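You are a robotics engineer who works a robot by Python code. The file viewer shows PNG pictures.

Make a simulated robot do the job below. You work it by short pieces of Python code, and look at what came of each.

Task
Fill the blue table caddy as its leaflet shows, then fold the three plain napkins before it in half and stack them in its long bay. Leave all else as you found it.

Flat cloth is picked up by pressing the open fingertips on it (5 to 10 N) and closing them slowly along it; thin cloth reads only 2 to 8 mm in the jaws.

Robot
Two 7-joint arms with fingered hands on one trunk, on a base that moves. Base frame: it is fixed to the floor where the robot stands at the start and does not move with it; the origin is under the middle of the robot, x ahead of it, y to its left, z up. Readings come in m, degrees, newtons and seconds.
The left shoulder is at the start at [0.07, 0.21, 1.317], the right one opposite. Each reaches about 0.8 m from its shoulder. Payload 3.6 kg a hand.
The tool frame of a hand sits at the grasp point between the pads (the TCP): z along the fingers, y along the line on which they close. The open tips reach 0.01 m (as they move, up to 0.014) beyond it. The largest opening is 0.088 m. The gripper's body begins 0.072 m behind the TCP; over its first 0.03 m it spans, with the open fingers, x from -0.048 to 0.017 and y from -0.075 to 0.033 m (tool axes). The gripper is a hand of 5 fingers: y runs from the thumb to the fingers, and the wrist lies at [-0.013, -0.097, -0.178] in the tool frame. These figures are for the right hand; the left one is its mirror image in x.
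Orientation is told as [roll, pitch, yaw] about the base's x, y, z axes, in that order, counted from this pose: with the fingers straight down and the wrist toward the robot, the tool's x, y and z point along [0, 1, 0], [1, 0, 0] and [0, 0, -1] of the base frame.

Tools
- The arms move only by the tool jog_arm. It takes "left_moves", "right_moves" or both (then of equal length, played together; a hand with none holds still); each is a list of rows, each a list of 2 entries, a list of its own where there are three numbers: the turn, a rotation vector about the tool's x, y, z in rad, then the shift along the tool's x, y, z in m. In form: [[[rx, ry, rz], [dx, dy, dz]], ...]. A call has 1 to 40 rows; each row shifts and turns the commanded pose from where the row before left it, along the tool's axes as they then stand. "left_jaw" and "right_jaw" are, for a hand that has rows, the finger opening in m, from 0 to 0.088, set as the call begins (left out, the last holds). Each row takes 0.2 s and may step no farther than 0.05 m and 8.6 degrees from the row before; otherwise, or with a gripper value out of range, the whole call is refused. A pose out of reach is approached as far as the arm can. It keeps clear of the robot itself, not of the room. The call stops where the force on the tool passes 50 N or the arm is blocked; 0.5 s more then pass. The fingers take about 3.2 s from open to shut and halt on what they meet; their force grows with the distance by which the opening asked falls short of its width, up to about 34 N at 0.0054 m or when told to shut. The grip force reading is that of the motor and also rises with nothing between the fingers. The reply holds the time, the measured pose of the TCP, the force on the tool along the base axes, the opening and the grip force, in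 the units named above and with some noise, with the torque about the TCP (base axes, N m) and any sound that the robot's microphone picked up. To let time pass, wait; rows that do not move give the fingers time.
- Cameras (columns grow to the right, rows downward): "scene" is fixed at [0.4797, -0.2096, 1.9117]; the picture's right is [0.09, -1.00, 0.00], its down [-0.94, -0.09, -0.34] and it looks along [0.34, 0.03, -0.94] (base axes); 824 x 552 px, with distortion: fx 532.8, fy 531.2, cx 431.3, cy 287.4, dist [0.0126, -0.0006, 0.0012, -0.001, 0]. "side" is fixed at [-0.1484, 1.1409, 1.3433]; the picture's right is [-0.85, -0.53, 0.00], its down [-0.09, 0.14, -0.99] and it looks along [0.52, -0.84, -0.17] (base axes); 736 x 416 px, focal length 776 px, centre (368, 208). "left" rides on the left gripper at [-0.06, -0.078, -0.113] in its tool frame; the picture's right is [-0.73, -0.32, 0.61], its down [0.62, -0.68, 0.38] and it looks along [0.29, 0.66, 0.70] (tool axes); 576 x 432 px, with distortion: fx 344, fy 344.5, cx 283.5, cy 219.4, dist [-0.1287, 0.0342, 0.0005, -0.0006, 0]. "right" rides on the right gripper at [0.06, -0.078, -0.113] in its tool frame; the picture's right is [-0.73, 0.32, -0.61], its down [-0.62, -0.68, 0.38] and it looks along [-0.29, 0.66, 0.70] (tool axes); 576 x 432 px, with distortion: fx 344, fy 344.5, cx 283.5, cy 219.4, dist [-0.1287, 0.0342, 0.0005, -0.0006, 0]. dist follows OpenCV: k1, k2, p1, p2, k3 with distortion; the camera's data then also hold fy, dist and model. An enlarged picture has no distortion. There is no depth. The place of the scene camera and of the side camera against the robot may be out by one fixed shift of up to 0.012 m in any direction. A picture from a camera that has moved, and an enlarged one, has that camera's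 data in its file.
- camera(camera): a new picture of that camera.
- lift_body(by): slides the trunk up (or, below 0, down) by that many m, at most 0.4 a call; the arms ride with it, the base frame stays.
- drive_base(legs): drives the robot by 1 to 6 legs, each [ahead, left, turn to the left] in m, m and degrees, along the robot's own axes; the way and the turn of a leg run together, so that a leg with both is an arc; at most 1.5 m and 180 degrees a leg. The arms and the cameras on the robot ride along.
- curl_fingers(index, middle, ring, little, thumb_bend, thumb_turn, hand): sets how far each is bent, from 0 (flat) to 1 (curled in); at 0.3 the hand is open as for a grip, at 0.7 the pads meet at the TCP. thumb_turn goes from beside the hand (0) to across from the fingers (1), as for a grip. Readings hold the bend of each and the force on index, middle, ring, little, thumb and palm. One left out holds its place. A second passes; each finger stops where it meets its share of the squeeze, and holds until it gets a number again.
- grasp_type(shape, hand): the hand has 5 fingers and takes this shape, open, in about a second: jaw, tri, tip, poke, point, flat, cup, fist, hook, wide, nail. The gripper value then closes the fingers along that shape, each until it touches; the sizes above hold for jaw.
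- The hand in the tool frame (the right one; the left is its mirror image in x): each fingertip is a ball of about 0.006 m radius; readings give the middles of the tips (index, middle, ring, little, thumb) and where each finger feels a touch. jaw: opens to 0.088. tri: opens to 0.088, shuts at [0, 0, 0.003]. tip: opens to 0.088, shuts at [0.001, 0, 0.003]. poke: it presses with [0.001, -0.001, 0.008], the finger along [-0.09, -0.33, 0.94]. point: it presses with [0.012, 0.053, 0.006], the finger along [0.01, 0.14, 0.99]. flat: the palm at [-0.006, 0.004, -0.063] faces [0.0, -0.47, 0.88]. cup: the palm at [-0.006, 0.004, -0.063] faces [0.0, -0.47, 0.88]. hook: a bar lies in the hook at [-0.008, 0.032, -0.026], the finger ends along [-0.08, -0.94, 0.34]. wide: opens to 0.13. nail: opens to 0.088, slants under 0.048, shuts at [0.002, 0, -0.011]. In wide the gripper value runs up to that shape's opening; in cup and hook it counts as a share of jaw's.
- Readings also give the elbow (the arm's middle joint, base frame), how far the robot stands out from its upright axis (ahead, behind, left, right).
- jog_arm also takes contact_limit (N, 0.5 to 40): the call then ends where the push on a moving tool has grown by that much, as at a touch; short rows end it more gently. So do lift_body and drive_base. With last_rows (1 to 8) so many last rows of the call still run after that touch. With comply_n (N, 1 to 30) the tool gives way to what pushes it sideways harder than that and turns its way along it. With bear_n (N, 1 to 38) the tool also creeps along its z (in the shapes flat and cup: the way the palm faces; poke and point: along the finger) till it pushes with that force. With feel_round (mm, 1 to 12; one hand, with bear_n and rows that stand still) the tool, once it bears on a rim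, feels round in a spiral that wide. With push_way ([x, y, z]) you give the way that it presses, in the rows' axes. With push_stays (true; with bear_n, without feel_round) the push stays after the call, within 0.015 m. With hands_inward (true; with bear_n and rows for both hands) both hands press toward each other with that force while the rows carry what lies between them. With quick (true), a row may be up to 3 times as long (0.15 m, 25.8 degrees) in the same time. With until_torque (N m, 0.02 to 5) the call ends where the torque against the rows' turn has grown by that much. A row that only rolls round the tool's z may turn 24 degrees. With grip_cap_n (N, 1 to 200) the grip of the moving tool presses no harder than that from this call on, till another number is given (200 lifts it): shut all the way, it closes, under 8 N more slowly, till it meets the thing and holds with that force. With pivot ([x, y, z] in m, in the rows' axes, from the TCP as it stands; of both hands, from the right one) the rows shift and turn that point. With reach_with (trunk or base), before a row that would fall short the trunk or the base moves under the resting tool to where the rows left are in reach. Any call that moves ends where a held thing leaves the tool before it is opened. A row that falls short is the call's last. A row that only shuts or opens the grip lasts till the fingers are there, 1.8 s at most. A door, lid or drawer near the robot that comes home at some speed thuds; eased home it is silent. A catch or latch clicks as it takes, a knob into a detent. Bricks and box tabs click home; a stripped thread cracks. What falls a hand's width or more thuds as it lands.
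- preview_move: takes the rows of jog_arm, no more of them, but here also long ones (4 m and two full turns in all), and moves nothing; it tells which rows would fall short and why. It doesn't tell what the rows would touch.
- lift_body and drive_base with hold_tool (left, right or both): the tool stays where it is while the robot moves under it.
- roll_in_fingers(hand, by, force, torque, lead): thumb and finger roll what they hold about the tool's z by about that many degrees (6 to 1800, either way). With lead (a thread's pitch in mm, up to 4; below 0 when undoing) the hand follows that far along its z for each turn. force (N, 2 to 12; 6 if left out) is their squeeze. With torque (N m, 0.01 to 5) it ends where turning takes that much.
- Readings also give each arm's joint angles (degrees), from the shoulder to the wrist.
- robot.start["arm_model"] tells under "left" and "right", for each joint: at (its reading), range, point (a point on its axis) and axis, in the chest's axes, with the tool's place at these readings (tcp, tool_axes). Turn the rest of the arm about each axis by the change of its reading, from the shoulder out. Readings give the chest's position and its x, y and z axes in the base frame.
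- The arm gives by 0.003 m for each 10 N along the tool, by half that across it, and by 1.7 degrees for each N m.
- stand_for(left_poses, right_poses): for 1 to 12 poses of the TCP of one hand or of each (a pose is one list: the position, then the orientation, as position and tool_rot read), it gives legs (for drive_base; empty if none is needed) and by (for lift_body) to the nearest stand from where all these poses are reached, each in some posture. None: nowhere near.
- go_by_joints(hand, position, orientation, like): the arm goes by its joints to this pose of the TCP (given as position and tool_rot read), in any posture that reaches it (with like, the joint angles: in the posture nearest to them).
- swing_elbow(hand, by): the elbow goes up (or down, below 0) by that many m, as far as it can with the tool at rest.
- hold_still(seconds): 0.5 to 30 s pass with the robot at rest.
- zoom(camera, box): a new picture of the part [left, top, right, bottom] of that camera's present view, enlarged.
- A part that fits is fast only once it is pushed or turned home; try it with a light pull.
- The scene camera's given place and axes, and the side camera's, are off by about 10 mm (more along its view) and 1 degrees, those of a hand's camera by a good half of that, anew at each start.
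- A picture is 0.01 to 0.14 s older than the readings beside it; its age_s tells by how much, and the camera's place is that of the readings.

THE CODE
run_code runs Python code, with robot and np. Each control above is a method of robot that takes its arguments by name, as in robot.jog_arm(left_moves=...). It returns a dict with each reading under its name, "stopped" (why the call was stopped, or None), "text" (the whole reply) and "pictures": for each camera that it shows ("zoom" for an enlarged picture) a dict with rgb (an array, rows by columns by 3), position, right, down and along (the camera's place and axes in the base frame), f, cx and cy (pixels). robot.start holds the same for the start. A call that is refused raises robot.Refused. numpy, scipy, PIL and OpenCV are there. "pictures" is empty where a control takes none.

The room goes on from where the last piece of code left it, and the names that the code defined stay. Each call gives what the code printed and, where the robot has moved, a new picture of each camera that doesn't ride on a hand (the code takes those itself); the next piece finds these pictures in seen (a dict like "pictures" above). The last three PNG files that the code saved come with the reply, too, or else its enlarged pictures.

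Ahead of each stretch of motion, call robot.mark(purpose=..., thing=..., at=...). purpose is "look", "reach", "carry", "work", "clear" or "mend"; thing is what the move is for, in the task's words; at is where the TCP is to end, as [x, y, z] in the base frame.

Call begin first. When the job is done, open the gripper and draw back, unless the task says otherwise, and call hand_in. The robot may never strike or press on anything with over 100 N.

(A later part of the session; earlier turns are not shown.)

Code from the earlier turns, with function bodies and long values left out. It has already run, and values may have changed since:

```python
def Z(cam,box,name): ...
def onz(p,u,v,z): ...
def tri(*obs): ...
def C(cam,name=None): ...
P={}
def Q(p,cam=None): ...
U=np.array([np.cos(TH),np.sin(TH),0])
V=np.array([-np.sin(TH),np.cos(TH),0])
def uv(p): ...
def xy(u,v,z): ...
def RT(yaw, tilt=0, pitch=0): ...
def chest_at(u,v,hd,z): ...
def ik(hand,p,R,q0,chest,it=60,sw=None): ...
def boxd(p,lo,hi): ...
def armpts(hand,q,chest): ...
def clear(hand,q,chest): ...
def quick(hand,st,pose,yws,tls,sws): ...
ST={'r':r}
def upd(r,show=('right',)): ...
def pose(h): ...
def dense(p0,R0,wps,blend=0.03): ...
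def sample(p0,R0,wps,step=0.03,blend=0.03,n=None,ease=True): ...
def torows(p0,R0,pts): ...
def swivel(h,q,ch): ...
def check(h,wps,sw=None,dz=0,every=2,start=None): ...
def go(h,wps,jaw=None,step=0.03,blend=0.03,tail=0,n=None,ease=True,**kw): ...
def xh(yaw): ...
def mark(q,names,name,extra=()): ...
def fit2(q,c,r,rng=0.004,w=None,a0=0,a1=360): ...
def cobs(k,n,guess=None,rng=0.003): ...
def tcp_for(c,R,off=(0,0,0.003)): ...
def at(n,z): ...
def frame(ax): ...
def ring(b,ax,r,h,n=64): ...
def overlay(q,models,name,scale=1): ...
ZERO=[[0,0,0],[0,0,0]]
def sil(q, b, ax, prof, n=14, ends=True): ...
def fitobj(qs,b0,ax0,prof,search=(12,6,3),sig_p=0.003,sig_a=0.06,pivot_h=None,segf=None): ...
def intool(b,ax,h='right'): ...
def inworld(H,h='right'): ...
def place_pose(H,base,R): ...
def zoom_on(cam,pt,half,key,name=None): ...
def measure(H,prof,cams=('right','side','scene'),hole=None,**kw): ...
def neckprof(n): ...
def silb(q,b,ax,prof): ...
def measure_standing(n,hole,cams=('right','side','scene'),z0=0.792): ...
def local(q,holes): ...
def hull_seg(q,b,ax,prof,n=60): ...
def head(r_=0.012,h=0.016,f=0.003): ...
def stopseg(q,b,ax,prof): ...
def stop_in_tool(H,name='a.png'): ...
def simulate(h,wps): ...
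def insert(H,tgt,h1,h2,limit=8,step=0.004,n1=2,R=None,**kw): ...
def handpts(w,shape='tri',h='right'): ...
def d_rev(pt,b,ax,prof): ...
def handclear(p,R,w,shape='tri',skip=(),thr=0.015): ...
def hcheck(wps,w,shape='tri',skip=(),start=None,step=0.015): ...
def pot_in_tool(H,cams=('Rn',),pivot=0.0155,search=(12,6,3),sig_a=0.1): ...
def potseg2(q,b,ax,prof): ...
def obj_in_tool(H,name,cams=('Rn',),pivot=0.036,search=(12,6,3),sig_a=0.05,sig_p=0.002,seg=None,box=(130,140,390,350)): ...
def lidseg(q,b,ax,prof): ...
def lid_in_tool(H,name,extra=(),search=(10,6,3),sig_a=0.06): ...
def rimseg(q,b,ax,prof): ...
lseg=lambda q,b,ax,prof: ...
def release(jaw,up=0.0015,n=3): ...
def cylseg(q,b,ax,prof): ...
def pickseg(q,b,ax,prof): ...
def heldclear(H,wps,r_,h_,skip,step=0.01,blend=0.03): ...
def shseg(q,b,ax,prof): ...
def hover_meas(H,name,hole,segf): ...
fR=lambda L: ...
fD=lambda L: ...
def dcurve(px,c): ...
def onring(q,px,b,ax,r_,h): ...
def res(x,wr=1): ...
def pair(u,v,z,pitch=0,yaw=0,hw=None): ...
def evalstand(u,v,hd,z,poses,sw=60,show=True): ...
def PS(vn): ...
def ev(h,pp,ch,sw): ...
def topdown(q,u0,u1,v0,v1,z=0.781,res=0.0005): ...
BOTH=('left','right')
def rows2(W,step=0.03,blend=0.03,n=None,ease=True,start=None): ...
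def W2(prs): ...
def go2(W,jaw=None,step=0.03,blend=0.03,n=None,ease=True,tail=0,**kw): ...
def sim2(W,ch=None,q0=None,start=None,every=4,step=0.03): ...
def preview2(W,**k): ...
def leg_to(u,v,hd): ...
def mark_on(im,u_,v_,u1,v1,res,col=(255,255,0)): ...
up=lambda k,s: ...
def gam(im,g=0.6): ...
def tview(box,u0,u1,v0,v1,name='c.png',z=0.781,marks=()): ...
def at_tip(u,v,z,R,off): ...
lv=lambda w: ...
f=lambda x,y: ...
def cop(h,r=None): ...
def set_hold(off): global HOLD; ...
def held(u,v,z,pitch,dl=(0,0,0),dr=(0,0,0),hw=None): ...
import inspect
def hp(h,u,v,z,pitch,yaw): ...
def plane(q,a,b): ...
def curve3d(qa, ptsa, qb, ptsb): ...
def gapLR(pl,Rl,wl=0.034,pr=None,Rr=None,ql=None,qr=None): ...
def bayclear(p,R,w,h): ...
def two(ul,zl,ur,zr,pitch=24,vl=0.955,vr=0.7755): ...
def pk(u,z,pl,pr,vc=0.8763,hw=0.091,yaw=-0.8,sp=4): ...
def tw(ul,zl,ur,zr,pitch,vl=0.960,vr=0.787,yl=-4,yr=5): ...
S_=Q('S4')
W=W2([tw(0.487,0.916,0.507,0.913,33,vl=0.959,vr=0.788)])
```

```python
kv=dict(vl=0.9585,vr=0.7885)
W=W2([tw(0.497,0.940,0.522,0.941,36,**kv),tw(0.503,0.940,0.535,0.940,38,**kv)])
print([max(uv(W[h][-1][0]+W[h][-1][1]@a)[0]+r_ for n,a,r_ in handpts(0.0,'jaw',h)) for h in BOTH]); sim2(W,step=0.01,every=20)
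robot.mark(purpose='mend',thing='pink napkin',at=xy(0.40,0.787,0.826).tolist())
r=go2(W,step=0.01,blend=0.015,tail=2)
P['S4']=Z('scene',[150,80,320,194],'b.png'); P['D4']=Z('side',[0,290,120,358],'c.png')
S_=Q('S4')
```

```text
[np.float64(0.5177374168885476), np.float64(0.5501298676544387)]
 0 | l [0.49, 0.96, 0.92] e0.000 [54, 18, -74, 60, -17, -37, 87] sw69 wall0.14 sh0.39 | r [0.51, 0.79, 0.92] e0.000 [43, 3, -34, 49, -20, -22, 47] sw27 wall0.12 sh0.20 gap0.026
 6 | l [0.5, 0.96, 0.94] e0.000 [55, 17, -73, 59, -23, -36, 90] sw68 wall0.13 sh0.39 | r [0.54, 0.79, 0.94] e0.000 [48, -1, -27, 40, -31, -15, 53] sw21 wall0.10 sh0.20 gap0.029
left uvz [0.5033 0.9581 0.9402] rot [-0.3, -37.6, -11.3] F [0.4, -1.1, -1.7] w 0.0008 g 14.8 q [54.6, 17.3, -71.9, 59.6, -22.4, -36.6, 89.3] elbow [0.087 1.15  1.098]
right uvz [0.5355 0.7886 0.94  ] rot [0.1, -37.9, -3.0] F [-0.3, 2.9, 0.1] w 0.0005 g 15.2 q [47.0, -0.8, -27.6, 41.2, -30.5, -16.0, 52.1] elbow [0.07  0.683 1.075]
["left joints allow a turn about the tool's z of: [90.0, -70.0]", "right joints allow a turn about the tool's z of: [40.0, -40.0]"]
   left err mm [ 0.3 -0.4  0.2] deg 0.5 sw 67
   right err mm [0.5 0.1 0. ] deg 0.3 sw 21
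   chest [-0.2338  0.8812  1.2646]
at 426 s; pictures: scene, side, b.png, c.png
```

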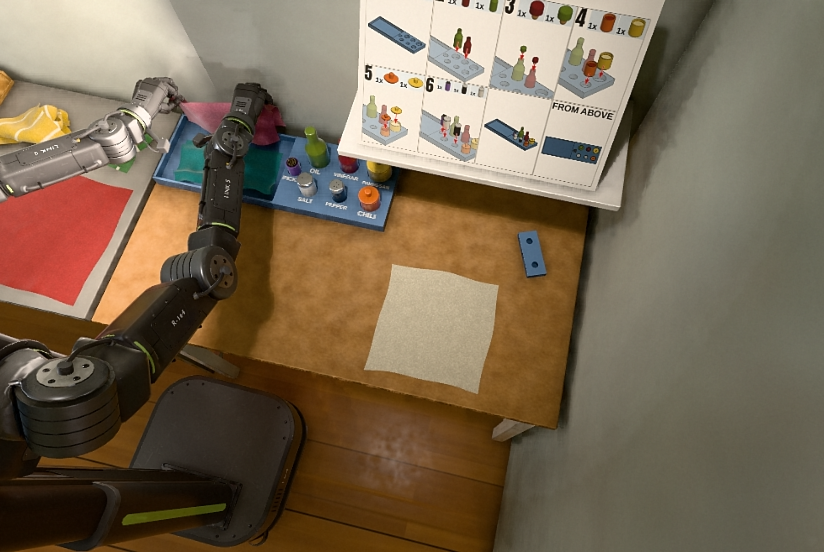

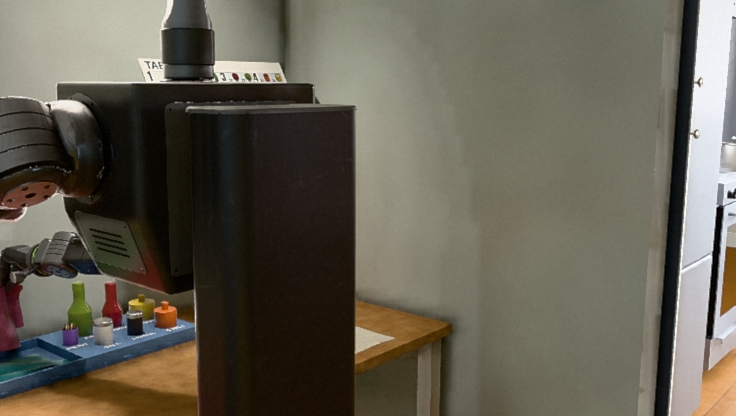

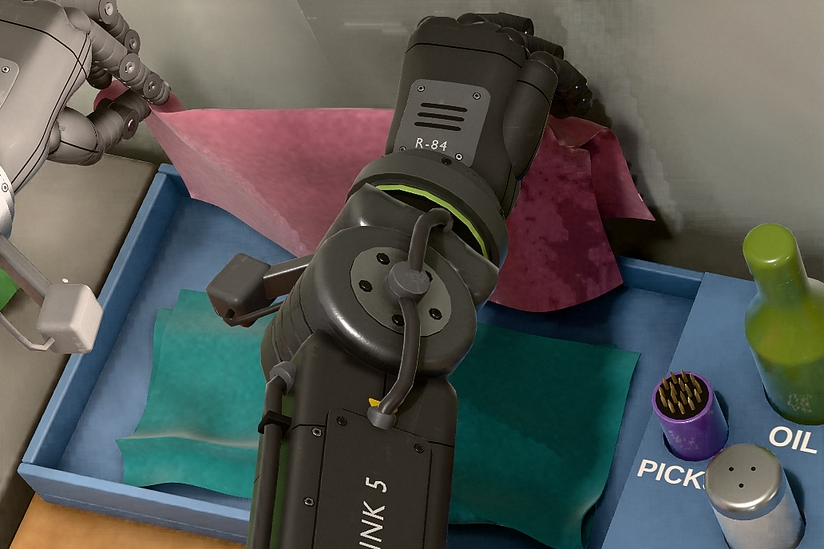

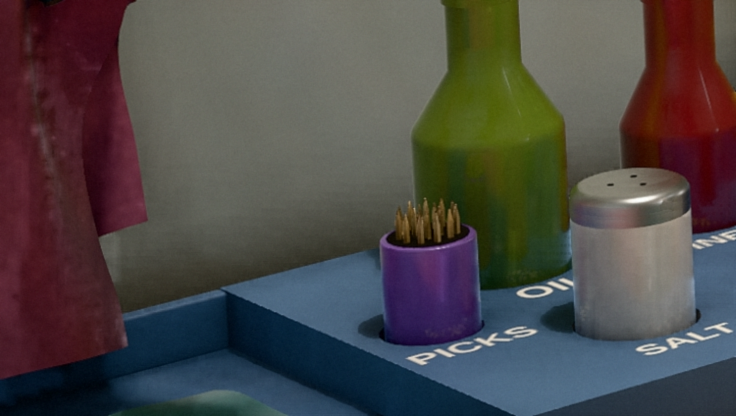

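```python
D_=Q('D4')
X_,e=tri((S_,623,283),(D_,128,346)); print('near R',uv(X_),e)
X_,e=tri((S_,655,220),(D_,147,221)); print('far R',uv(X_),e)
for px in [(590,302),(545,312),(500,305),(305,255),(245,222),(191,197)]: print(px,uv(onz(S_,*px,0.809)))
```

```text
near R [0.5327 0.7692 0.8058] [0.0015286882345701123, 0.0015286882345701643]
far R [0.5521 0.75   0.8395] [0.0006580487751091711, 0.0006580487751090928]
(590, 302) [0.5174 0.7818 0.809 ]
(545, 312) [0.5065 0.8022 0.809 ]
(500, 305) [0.5052 0.8259 0.809 ]
(305, 255) [0.5111 0.9335 0.809 ]
(245, 222) [0.5231 0.9709 0.809 ]
(191, 197) [0.5313 1.0038 0.809 ]
at 426 s; pictures: none, as the robot has not moved
```

```python
robot.mark(purpose='carry',thing='pink napkin',at=xy(0.40,0.787,0.826).tolist())
W=W2([tw(0.500,0.925,0.533,0.923,37,**kv),tw(0.488,0.919,0.513,0.916,36,**kv),tw(0.474,0.913,0.494,0.908,35,**kv)])
r=go2(W,step=0.008,blend=0.01)
P['S6']=Z('scene',[250,125,304,161],'a.png'); P['S4']=Z('scene',[150,90,320,204],'b.png'); P['L4']=C('left','c.png')
```

```text
left uvz [0.4742 0.9589 0.9123] rot [-0.1, -35.4, -11.7] F [1.2, -0.8, -1.3] w 0.0008 g 14.9 q [51.6, 20.0, -73.9, 65.1, -22.3, -39.6, 90.2] elbow [0.075 1.165 1.086]
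right uvz [0.4945 0.788  0.9083] rot [-0.3, -34.9, -2.5] F [0.0, 2.2, -0.2] w 0.0005 g 14.8 q [39.7, 5.3, -35.7, 54.5, -24.9, -23.6, 53.7] elbow [0.042 0.655 1.044]
["left joints allow a turn about the tool's z of: [100.0, -90.0]", "right joints allow a turn about the tool's z of: [70.0, -70.0]"]
   left err mm [ 0.2  0.4 -0.7] deg 0.4 sw 69
   right err mm [ 0.5 -0.5  0.3] deg 0.3 sw 29
   chest [-0.234   0.8812  1.2647]
at 429 s; pictures: scene, side, a.png, b.png, c.png
```

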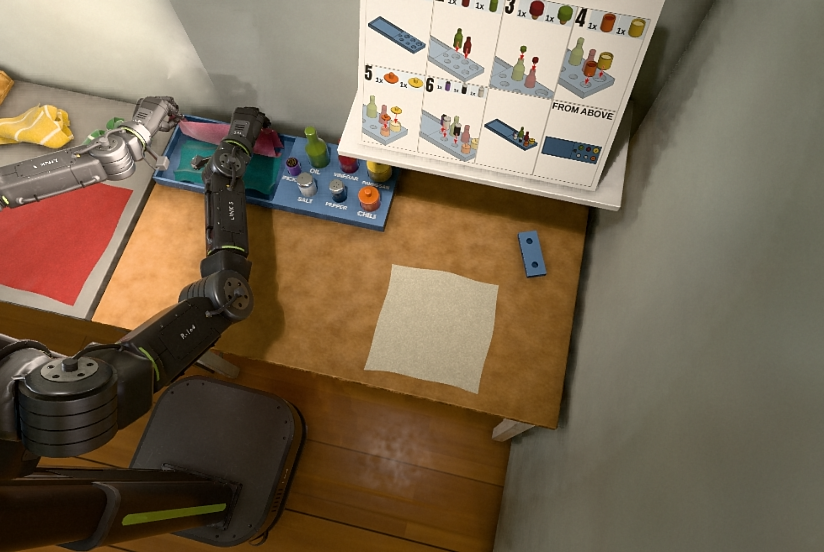

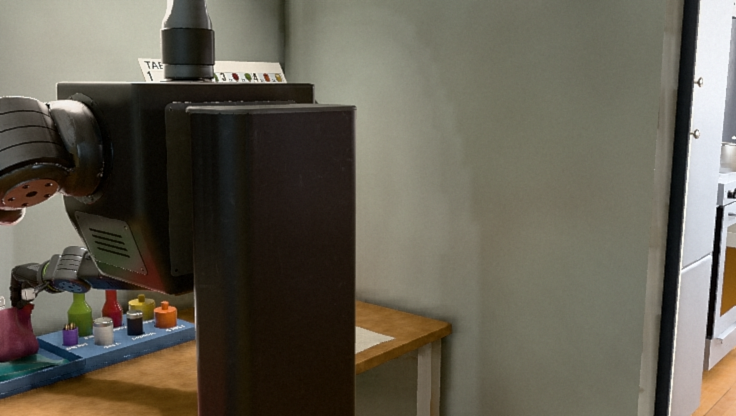

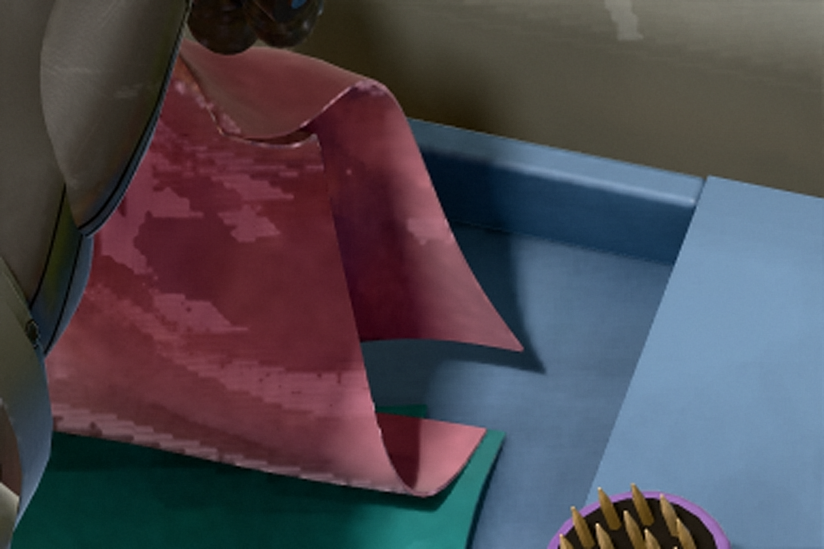

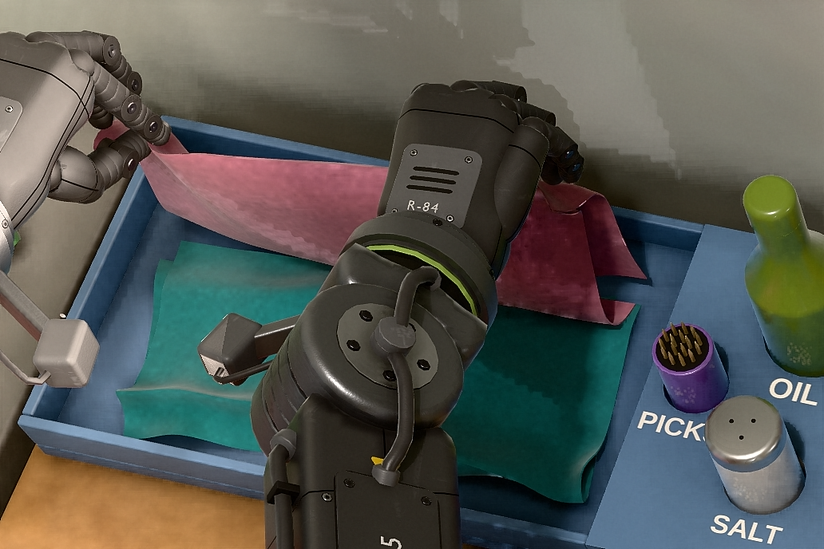

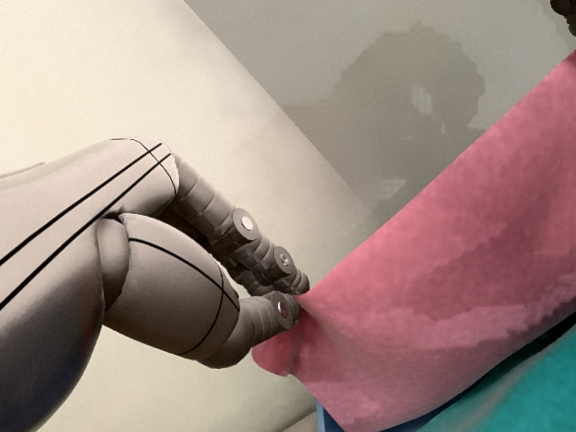

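```python
W=W2([tw(0.468,0.906,0.491,0.894,35,**kv),tw(0.447,0.895,0.467,0.889,35,**kv),tw(0.426,0.879,0.443,0.881,36,vl=0.959,vr=0.788),tw(0.411,0.863,0.425,0.865,37,vl=0.9595,vr=0.7875)])
r=go2(W,step=0.009,blend=0.012)
P['S6']=Z('scene',[250,135,304,171],'a.png'); P['S4']=Z('scene',[150,100,320,214],'b.png'); P['L4']=C('left','c.png')
```

```text
left uvz [0.41   0.9598 0.8641] rot [-0.1, -36.7, -11.6] F [1.0, -1.2, -0.7] w 0.0008 g 14.9 q [42.0, 23.9, -74.6, 74.4, -34.5, -45.6, 98.2] elbow [0.038 1.185 1.054]
right uvz [0.425  0.7879 0.8647] rot [0.2, -37.2, -2.7] F [-0.1, 2.4, 0.5] w 0.0005 g 15.1 q [23.2, 6.1, -29.7, 68.8, -38.5, -22.3, 58.1] elbow [-0.028  0.648  0.994]
["left joints allow a turn about the tool's z of: [330.0, -100.0]", "right joints allow a turn about the tool's z of: [20.0, -140.0]"]
   left err mm [-1.   0.3  1.1] deg 0.3 sw 67
   right err mm [-0.   0.4 -0.3] deg 0.3 sw 21
   chest [-0.2347  0.8812  1.2651]
at 432 s; pictures: scene, side, a.png, b.png, c.png
```

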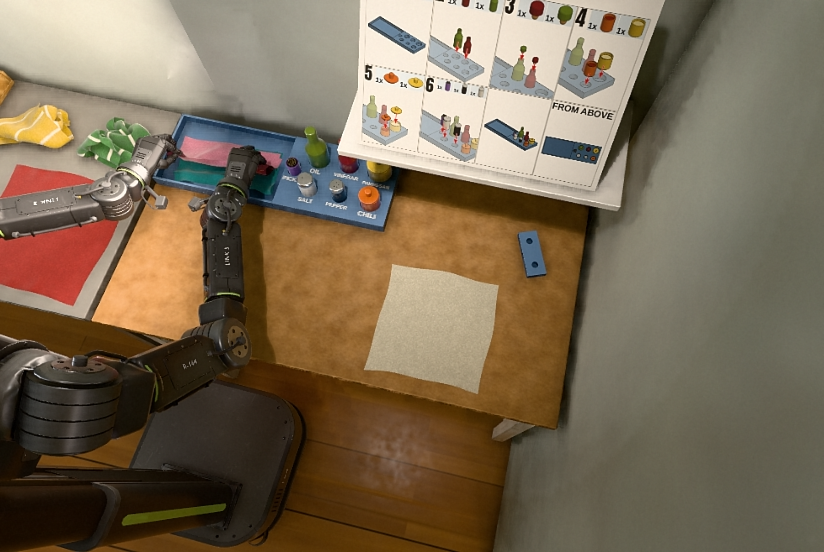

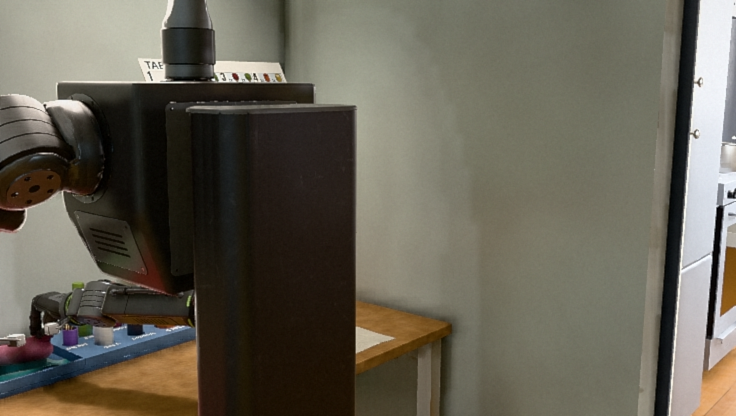

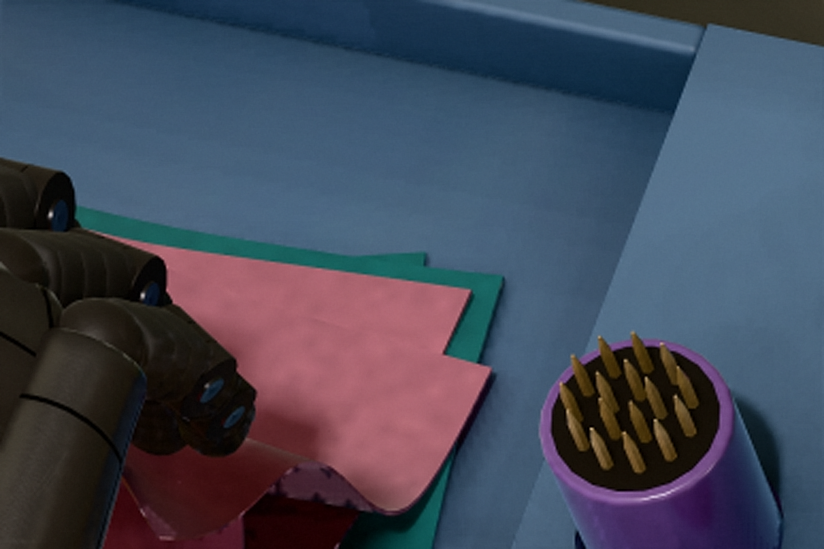

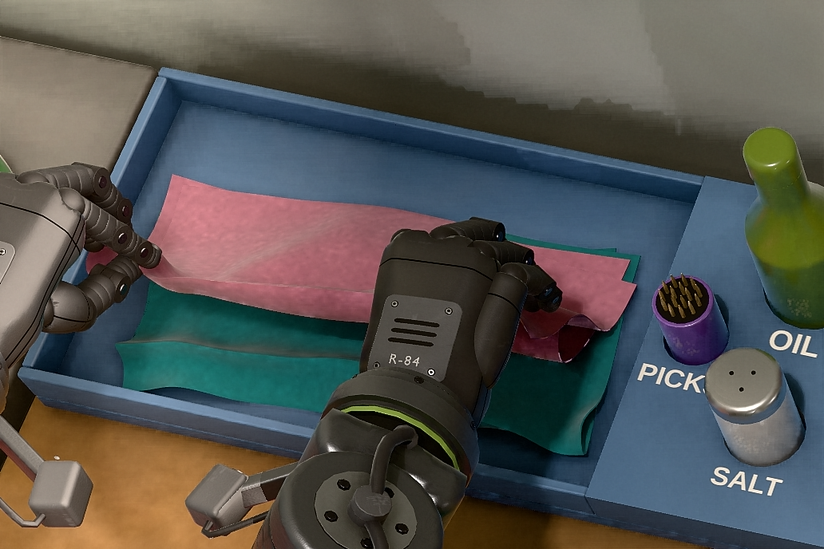

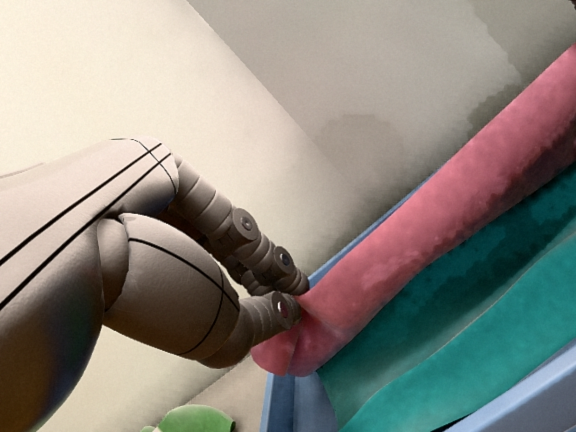

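```python
W=W2([tw(0.398,0.846,0.409,0.847,35,vl=0.9595,vr=0.7875),tw(0.392,0.828,0.400,0.828,32,vl=0.9595,vr=0.7875)])
print([bayclear(*W[h][-1],0.025,h) for h in BOTH])
r=go2(W,step=0.009,blend=0.012)
tview([150,100,320,214],0.33,0.57,0.69,1.05,'a.png',z=0.80); Z('left',[170,210,410,390],'b.png'); Z('right',[170,210,410,390],'c.png')
```

```text
[(0.0076, 'thumb', 'near'), (0.0128, 'thumb', 'near')]
left uvz [0.3915 0.959  0.828 ] rot [0.4, -31.9, -11.8] F [0.4, -0.1, -1.8] w 0.0008 g 15.4 q [40.0, 22.9, -75.2, 72.3, -31.8, -44.9, 96.5] elbow [0.031 1.18  1.045]
right uvz [0.3993 0.7868 0.8285] rot [0.0, -32.0, -2.7] F [0.2, 1.7, 0.2] w 0.0005 g 14.5 q [21.3, 8.1, -33.2, 69.3, -34.6, -25.3, 57.8] elbow [-0.039  0.64   0.989]
["left joints allow a turn about the tool's z of: [150.0, -130.0]", "right joints allow a turn about the tool's z of: [30.0, -130.0]"]
   left err mm [-0.5 -0.5  0. ] deg 0.4 sw 66
   right err mm [-0.7 -0.7  0.5] deg 0.0 sw 24
   chest [-0.2349  0.8811  1.2648]
at 434 s; pictures: scene, side, a.png, b.png, c.png
```

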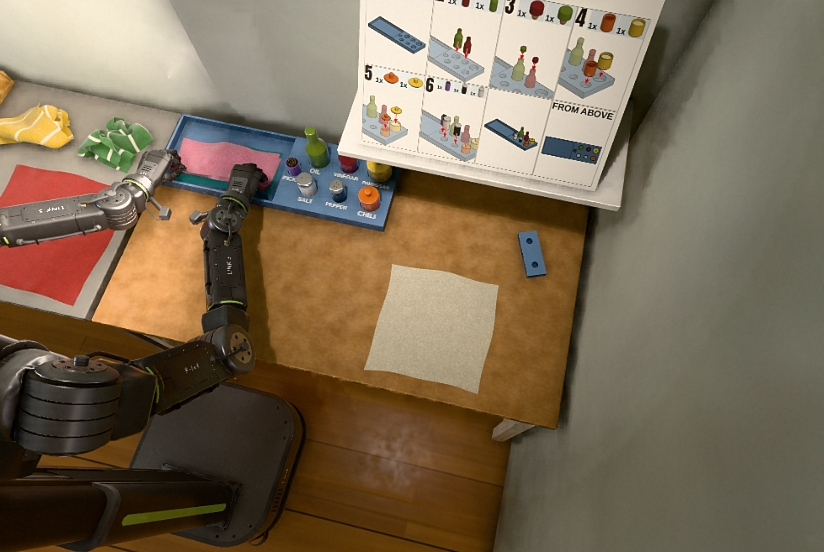

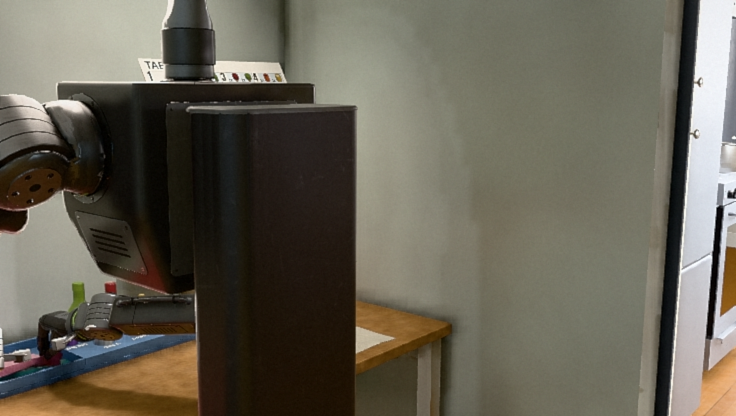

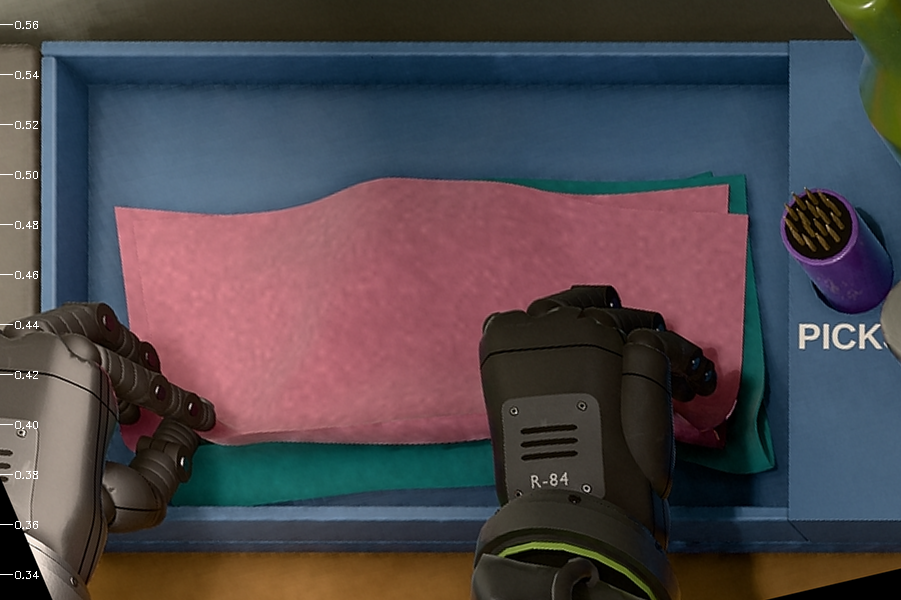

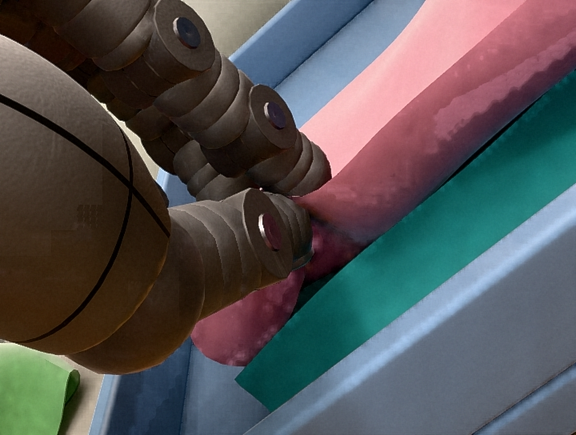

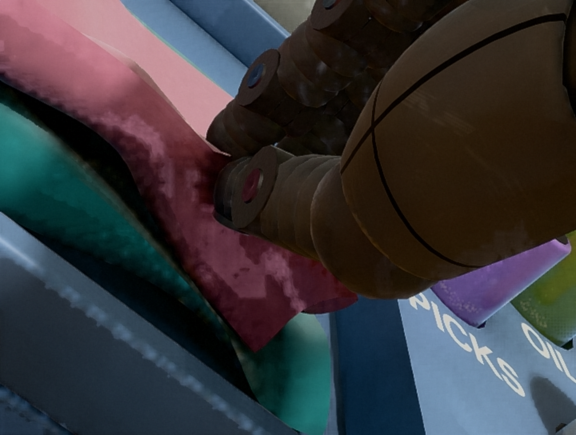

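```python
robot.mark(purpose='clear',thing='pink napkin',at=xy(0.37,0.787,0.86).tolist())
r=upd(robot.jog_arm(left_moves=[ZERO],right_moves=[ZERO],left_jaw=0.025,right_jaw=0.025),BOTH)
tview([150,100,320,214],0.33,0.57,0.69,1.05,'a.png',z=0.80); Z('left',[170,190,410,370],'b.png'); Z('right',[170,190,410,370],'c.png')
```

```text
left uvz [0.3916 0.9592 0.8281] rot [0.4, -31.9, -11.8] F [0.1, 0.4, -1.8] w 0.0255 g 0.1 q [40.0, 22.9, -75.2, 72.3, -31.7, -44.9, 96.5] elbow [0.031 1.18  1.045]
right uvz [0.3991 0.7866 0.8284] rot [0.0, -32.0, -2.6] F [0.2, 1.0, 0.0] w 0.0248 g 0.0 q [21.3, 8.2, -33.2, 69.3, -34.5, -25.3, 57.8] elbow [-0.039  0.64   0.989]
["left joints allow a turn about the tool's z of: [150.0, -130.0]", "right joints allow a turn about the tool's z of: [30.0, -130.0]"]
at 435 s; pictures: scene, side, a.png, b.png, c.png
```

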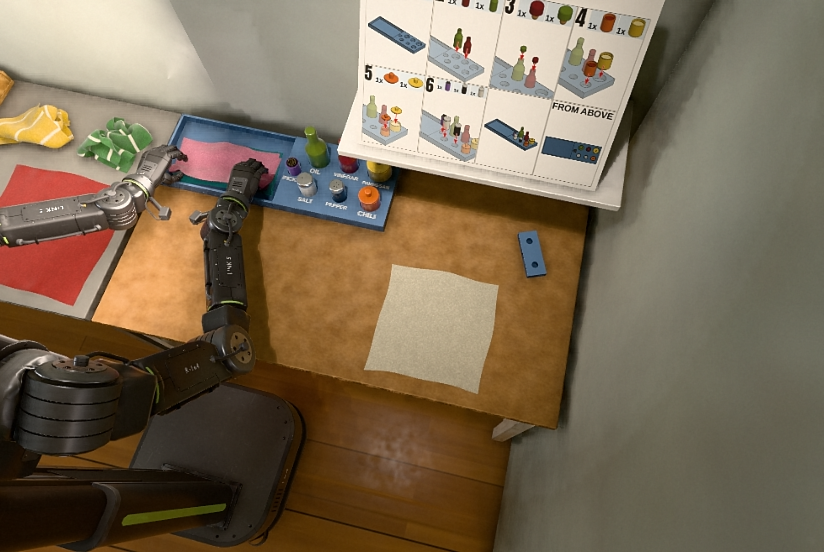

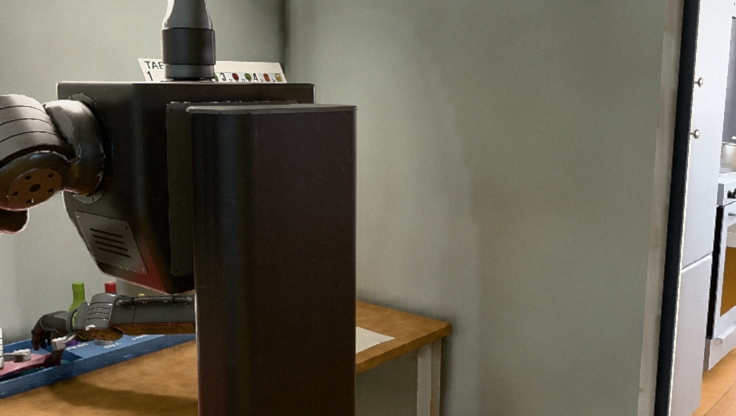

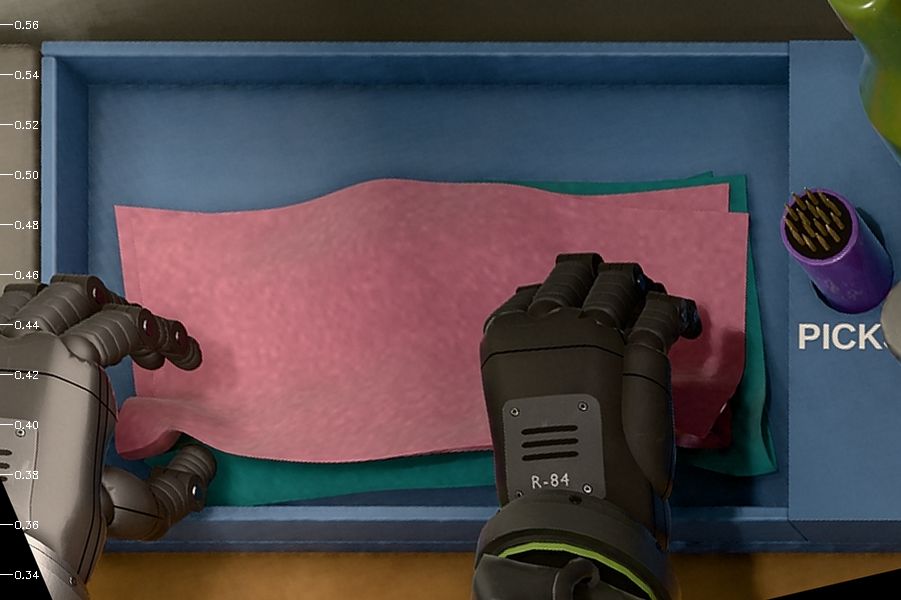

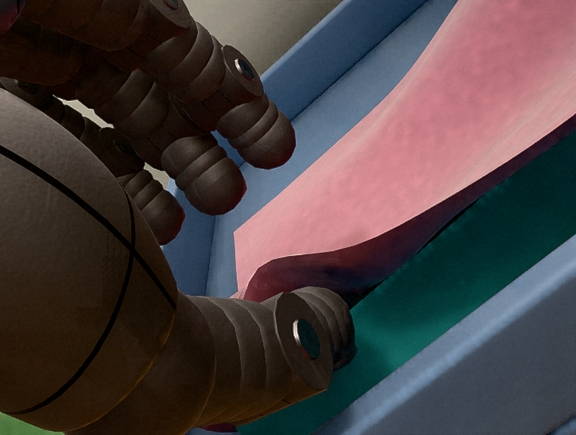

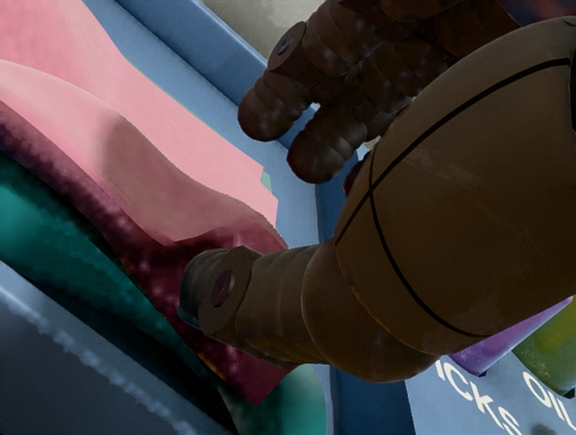

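```python
tview([345,245,525,410],0.0,0.32,0.12,0.47,'a.png',z=0.782,marks=[(0.282,0.421),(0.287,0.172),(0.036,0.170),(0.031,0.419)])
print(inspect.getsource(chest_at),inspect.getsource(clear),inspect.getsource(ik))
print(ST['r']['robot x, y, heading'],ST['r']['stands out'])
```

```text
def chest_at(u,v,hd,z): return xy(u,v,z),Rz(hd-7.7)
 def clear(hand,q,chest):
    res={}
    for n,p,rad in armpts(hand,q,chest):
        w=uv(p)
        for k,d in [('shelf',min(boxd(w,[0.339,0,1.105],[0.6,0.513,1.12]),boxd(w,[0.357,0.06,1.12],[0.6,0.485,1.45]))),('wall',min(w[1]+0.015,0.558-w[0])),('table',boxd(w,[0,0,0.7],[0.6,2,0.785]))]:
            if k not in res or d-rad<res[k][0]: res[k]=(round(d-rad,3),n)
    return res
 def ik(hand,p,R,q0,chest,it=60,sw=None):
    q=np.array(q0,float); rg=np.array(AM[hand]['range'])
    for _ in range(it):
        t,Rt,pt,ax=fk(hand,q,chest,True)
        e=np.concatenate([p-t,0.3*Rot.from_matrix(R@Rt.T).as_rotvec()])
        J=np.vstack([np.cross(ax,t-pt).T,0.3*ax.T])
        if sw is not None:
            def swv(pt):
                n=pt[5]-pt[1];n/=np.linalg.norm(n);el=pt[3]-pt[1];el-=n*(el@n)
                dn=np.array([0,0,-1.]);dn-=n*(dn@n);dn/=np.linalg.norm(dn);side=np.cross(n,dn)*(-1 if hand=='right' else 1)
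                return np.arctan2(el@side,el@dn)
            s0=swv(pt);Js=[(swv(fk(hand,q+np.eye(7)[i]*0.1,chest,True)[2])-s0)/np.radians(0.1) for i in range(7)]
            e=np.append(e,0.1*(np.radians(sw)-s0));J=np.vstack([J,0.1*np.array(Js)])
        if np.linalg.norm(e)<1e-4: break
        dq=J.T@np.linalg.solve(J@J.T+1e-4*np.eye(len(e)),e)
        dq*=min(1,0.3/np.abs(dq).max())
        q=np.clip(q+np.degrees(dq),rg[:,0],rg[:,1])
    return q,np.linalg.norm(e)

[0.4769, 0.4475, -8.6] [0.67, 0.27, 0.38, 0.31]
at 435 s; pictures: a.png
```

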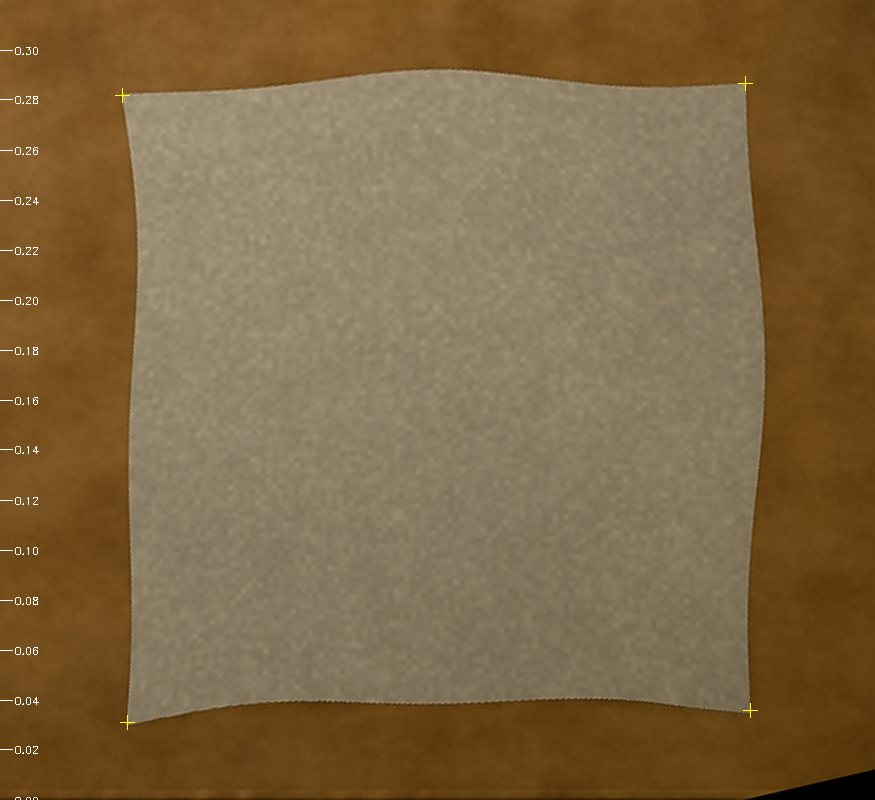

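```python
def shiftW(W,du,dv): return {h:[(p+du*U+dv*V,R) for p,R in W[h]] for h in BOTH}
kw_=dict(vc=0.291,yaw=0.5,hw=0.090)
for st in [(-0.33,0.40,-1),(-0.30,0.40,-1),(-0.33,0.42,-1),(-0.30,0.42,-1),(-0.28,0.41,-1)]:
    print('== stand',st)
    du,dv=-0.235-st[0],0.881-st[1]
    Wpre=shiftW(W2([pk(0.175,0.875,14,14,**kw_)]),du,dv)
    Wa={h:[tw(0.384,0.836,0.392,0.836,32,vl=0.9592,vr=0.7866)[h],tw(0.355,0.868,0.36,0.868,27,vl=0.955,vr=0.78)[h]]+Wpre[h] for h in BOTH}
    q=sim2(Wa,step=0.02,every=100)
    chW=chest_at(st[0],st[1],st[2],1.2648)
    start={h:pk(0.175,0.875,14,14,**kw_)[h] for h in BOTH}
    Wb=W2([pk(0.16,0.79,0.3,0,**kw_)]); q=sim2(Wb,ch=chW,q0=q,start=start,every=100,step=0.02)
    Wc=W2([pk(0.18,0.79,0.3,0,**kw_),pk(0.182,0.865,10,10,**kw_),pk(0.19,0.935,20,20,**kw_)]); q=sim2(Wc,ch=chW,q0=q,start={h:Wb[h][-1] for h in BOTH},every=100,step=0.02)
```

```text
== stand (-0.33, 0.4, -1)
 0 | l [0.39, 0.96, 0.83] e0.000 [40, 23, -75, 73, -31, -45, 96] sw66 wall0.24 sh0.43 | r [0.4, 0.79, 0.83] e0.000 [21, 9, -34, 71, -33, -26, 57] sw25 wall0.23 sh0.27 gap0.024
11 | l [0.27, 0.86, 0.88] e0.000 [41, 19, -77, 98, -6, -76, 77] sw56 wall0.33 sh0.35 | r [0.27, 0.68, 0.88] e0.000 [11, 39, -35, 110, 5, -54, 44] sw51 wall0.33 sh0.20 gap0.026
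 0 | l [0.17, 0.38, 0.87] e0.000 [40, 19, -77, 98, -5, -76, 77] sw56 wall0.32 sh0.24 | r [0.17, 0.2, 0.87] e0.000 [11, 39, -35, 109, 6, -54, 44] sw51 wall-0.04 sh0.23 gap0.026
 6 | l [0.16, 0.38, 0.79] e0.000 [38, 15, -78, 83, 5, -68, 74] sw55 wall0.32 sh0.26 | r [0.16, 0.2, 0.79] e0.000 [15, 35, -40, 96, 14, -54, 39] sw52 wall-0.03 sh0.25 gap0.022
 0 | l [0.16, 0.38, 0.79] e0.000 [39, 14, -77, 82, 6, -67, 74] sw56 wall0.32 sh0.25 | r [0.17, 0.2, 0.79] e0.000 [15, 34, -41, 94, 14, -54, 38] sw51 wall-0.02 sh0.25 gap0.022
10 | l [0.19, 0.38, 0.94] e0.000 [44, 20, -76, 105, -7, -81, 76] sw57 wall0.32 sh0.21 | r [0.19, 0.2, 0.94] e0.000 [13, 40, -33, 117, 5, -56, 45] sw51 wall-0.05 sh0.21 gap0.027
== stand (-0.3, 0.4, -1)
 0 | l [0.39, 0.96, 0.83] e0.000 [40, 23, -75, 74, -31, -45, 96] sw66 wall0.24 sh0.43 | r [0.4, 0.79, 0.83] e0.000 [21, 9, -34, 71, -33, -26, 57] sw25 wall0.23 sh0.27 gap0.024
12 | l [0.24, 0.86, 0.88] e0.000 [38, 20, -78, 104, -9, -80, 78] sw54 wall0.36 sh0.36 | r [0.24, 0.68, 0.88] e0.000 [5, 41, -34, 116, 2, -55, 46] sw52 wall0.36 sh0.22 gap0.026
 0 | l [0.17, 0.38, 0.87] e0.000 [38, 20, -78, 103, -8, -79, 78] sw54 wall0.32 sh0.24 | r [0.17, 0.2, 0.87] e0.000 [5, 41, -34, 115, 3, -55, 46] sw52 wall-0.05 sh0.23 gap0.026
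 6 | l [0.16, 0.38, 0.79] e0.000 [36, 16, -78, 89, 2, -72, 76] sw53 wall0.32 sh0.26 | r [0.16, 0.2, 0.79] e0.000 [9, 37, -39, 102, 11, -55, 41] sw52 wall-0.04 sh0.25 gap0.022
 0 | l [0.16, 0.38, 0.79] e0.000 [36, 16, -78, 88, 3, -71, 76] sw54 wall0.32 sh0.25 | r [0.17, 0.2, 0.79] e0.000 [10, 36, -39, 100, 11, -55, 40] sw52 wall-0.03 sh0.25 gap0.022
10 | l [0.19, 0.38, 0.94] e0.001 [28, 16, -62, 110, -18, -81, 63] sw38 wall0.32 sh0.21 | r [0.19, 0.2, 0.94] e0.000 [7, 43, -31, 122, 2, -57, 47] sw52 wall-0.06 sh0.21 gap0.027
== stand (-0.33, 0.42, -1)
 0 | l [0.39, 0.96, 0.83] e0.000 [40, 23, -75, 73, -31, -45, 96] sw66 wall0.24 sh0.43 | r [0.4, 0.79, 0.83] e0.000 [21, 9, -34, 71, -33, -26, 57] sw25 wall0.23 sh0.27 gap0.024
12 | l [0.27, 0.84, 0.87] e0.000 [41, 15, -78, 96, -6, -77, 77] sw54 wall0.33 sh0.33 | r [0.27, 0.66, 0.88] e0.000 [10, 42, -34, 110, 7, -51, 44] sw55 wall0.33 sh0.19 gap0.026
 0 | l [0.17, 0.38, 0.87] e0.000 [41, 15, -78, 95, -6, -76, 77] sw54 wall0.32 sh0.24 | r [0.17, 0.2, 0.87] e0.000 [10, 42, -34, 109, 8, -51, 44] sw55 wall-0.04 sh0.23 gap0.026
 6 | l [0.16, 0.38, 0.79] e0.000 [39, 11, -77, 80, 4, -68, 74] sw53 wall0.32 sh0.26 | r [0.16, 0.2, 0.79] e0.000 [15, 38, -40, 95, 16, -52, 38] sw55 wall-0.02 sh0.25 gap0.022
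 0 | l [0.16, 0.38, 0.79] e0.000 [39, 11, -77, 79, 5, -68, 74] sw54 wall0.32 sh0.25 | r [0.17, 0.2, 0.79] e0.000 [16, 37, -41, 94, 17, -52, 38] sw55 wall-0.02 sh0.25 gap0.022
10 | l [0.19, 0.38, 0.94] e0.002 [44, 16, -76, 102, -8, -81, 76] sw55 wall0.32 sh0.21 | r [0.19, 0.2, 0.94] e0.000 [12, 44, -31, 116, 7, -54, 45] sw55 wall-0.05 sh0.21 gap0.027
== stand (-0.3, 0.42, -1)
 0 | l [0.39, 0.96, 0.83] e0.000 [40, 23, -75, 73, -31, -45, 96] sw66 wall0.24 sh0.43 | r [0.4, 0.79, 0.83] e0.000 [21, 9, -34, 71, -33, -26, 57] sw25 wall0.23 sh0.27 gap0.024
13 | l [0.24, 0.84, 0.88] e0.000 [38, 16, -79, 101, -9, -81, 78] sw52 wall0.36 sh0.35 | r [0.24, 0.66, 0.88] e0.000 [5, 44, -32, 116, 5, -52, 47] sw56 wall0.36 sh0.21 gap0.026
 0 | l [0.17, 0.38, 0.87] e0.000 [38, 16, -79, 100, -8, -80, 78] sw52 wall0.32 sh0.24 | r [0.17, 0.2, 0.87] e0.000 [5, 44, -33, 115, 5, -52, 46] sw56 wall-0.05 sh0.23 gap0.026
 6 | l [0.16, 0.38, 0.79] e0.000 [36, 13, -78, 86, 2, -72, 76] sw51 wall0.32 sh0.26 | r [0.16, 0.2, 0.79] e0.000 [9, 40, -39, 101, 13, -53, 41] sw56 wall-0.03 sh0.25 gap0.022
 0 | l [0.16, 0.38, 0.79] e0.000 [36, 12, -78, 85, 2, -71, 76] sw52 wall0.32 sh0.25 | r [0.17, 0.2, 0.79] e0.000 [10, 39, -39, 100, 14, -53, 40] sw56 wall-0.03 sh0.25 gap0.022
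10 | l [0.19, 0.38, 0.94] e0.000 [27, 11, -61, 107, -20, -81, 60] sw33 wall0.32 sh0.21 | r [0.19, 0.2, 0.94] e0.000 [6, 46, -30, 122, 5, -55, 47] sw56 wall-0.06 sh0.21 gap0.027
== stand (-0.28, 0.41, -1)
 0 | l [0.39, 0.96, 0.83] e0.000 [40, 23, -75, 74, -31, -45, 96] sw66 wall0.24 sh0.43 | r [0.4, 0.79, 0.83] e0.000 [21, 9, -34, 71, -33, -26, 57] sw25 wall0.23 sh0.27 gap0.024
13 | l [0.22, 0.85, 0.88] e0.003 [30, 17, -73, 106, -14, -81, 73] sw44 wall0.38 sh0.37 | r [0.22, 0.67, 0.87] e0.000 [1, 44, -32, 119, 1, -54, 48] sw55 wall0.38 sh0.23 gap0.025
 0 | l [0.17, 0.38, 0.87] e0.000 [30, 17, -72, 105, -14, -81, 73] sw43 wall0.32 sh0.24 | r [0.17, 0.2, 0.87] e0.000 [1, 44, -32, 119, 2, -54, 48] sw55 wall-0.06 sh0.23 gap0.026
 6 | l [0.16, 0.38, 0.79] e0.000 [28, 14, -72, 91, -4, -74, 71] sw43 wall0.32 sh0.26 | r [0.16, 0.2, 0.79] e0.000 [6, 40, -38, 105, 10, -55, 43] sw55 wall-0.04 sh0.25 gap0.022
 0 | l [0.16, 0.38, 0.79] e0.000 [29, 14, -71, 91, -3, -73, 71] sw43 wall0.32 sh0.25 | r [0.17, 0.2, 0.79] e0.000 [7, 39, -38, 104, 11, -54, 42] sw55 wall-0.04 sh0.25 gap0.022
10 | l [0.19, 0.38, 0.94] e0.000 [20, 11, -57, 112, -24, -81, 56] sw27 wall0.32 sh0.21 | r [0.19, 0.2, 0.94] e0.000 [3, 46, -29, 126, 2, -57, 49] sw55 wall-0.07 sh0.21 gap0.027
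at 435 s; pictures: none, as the robot has not moved
```

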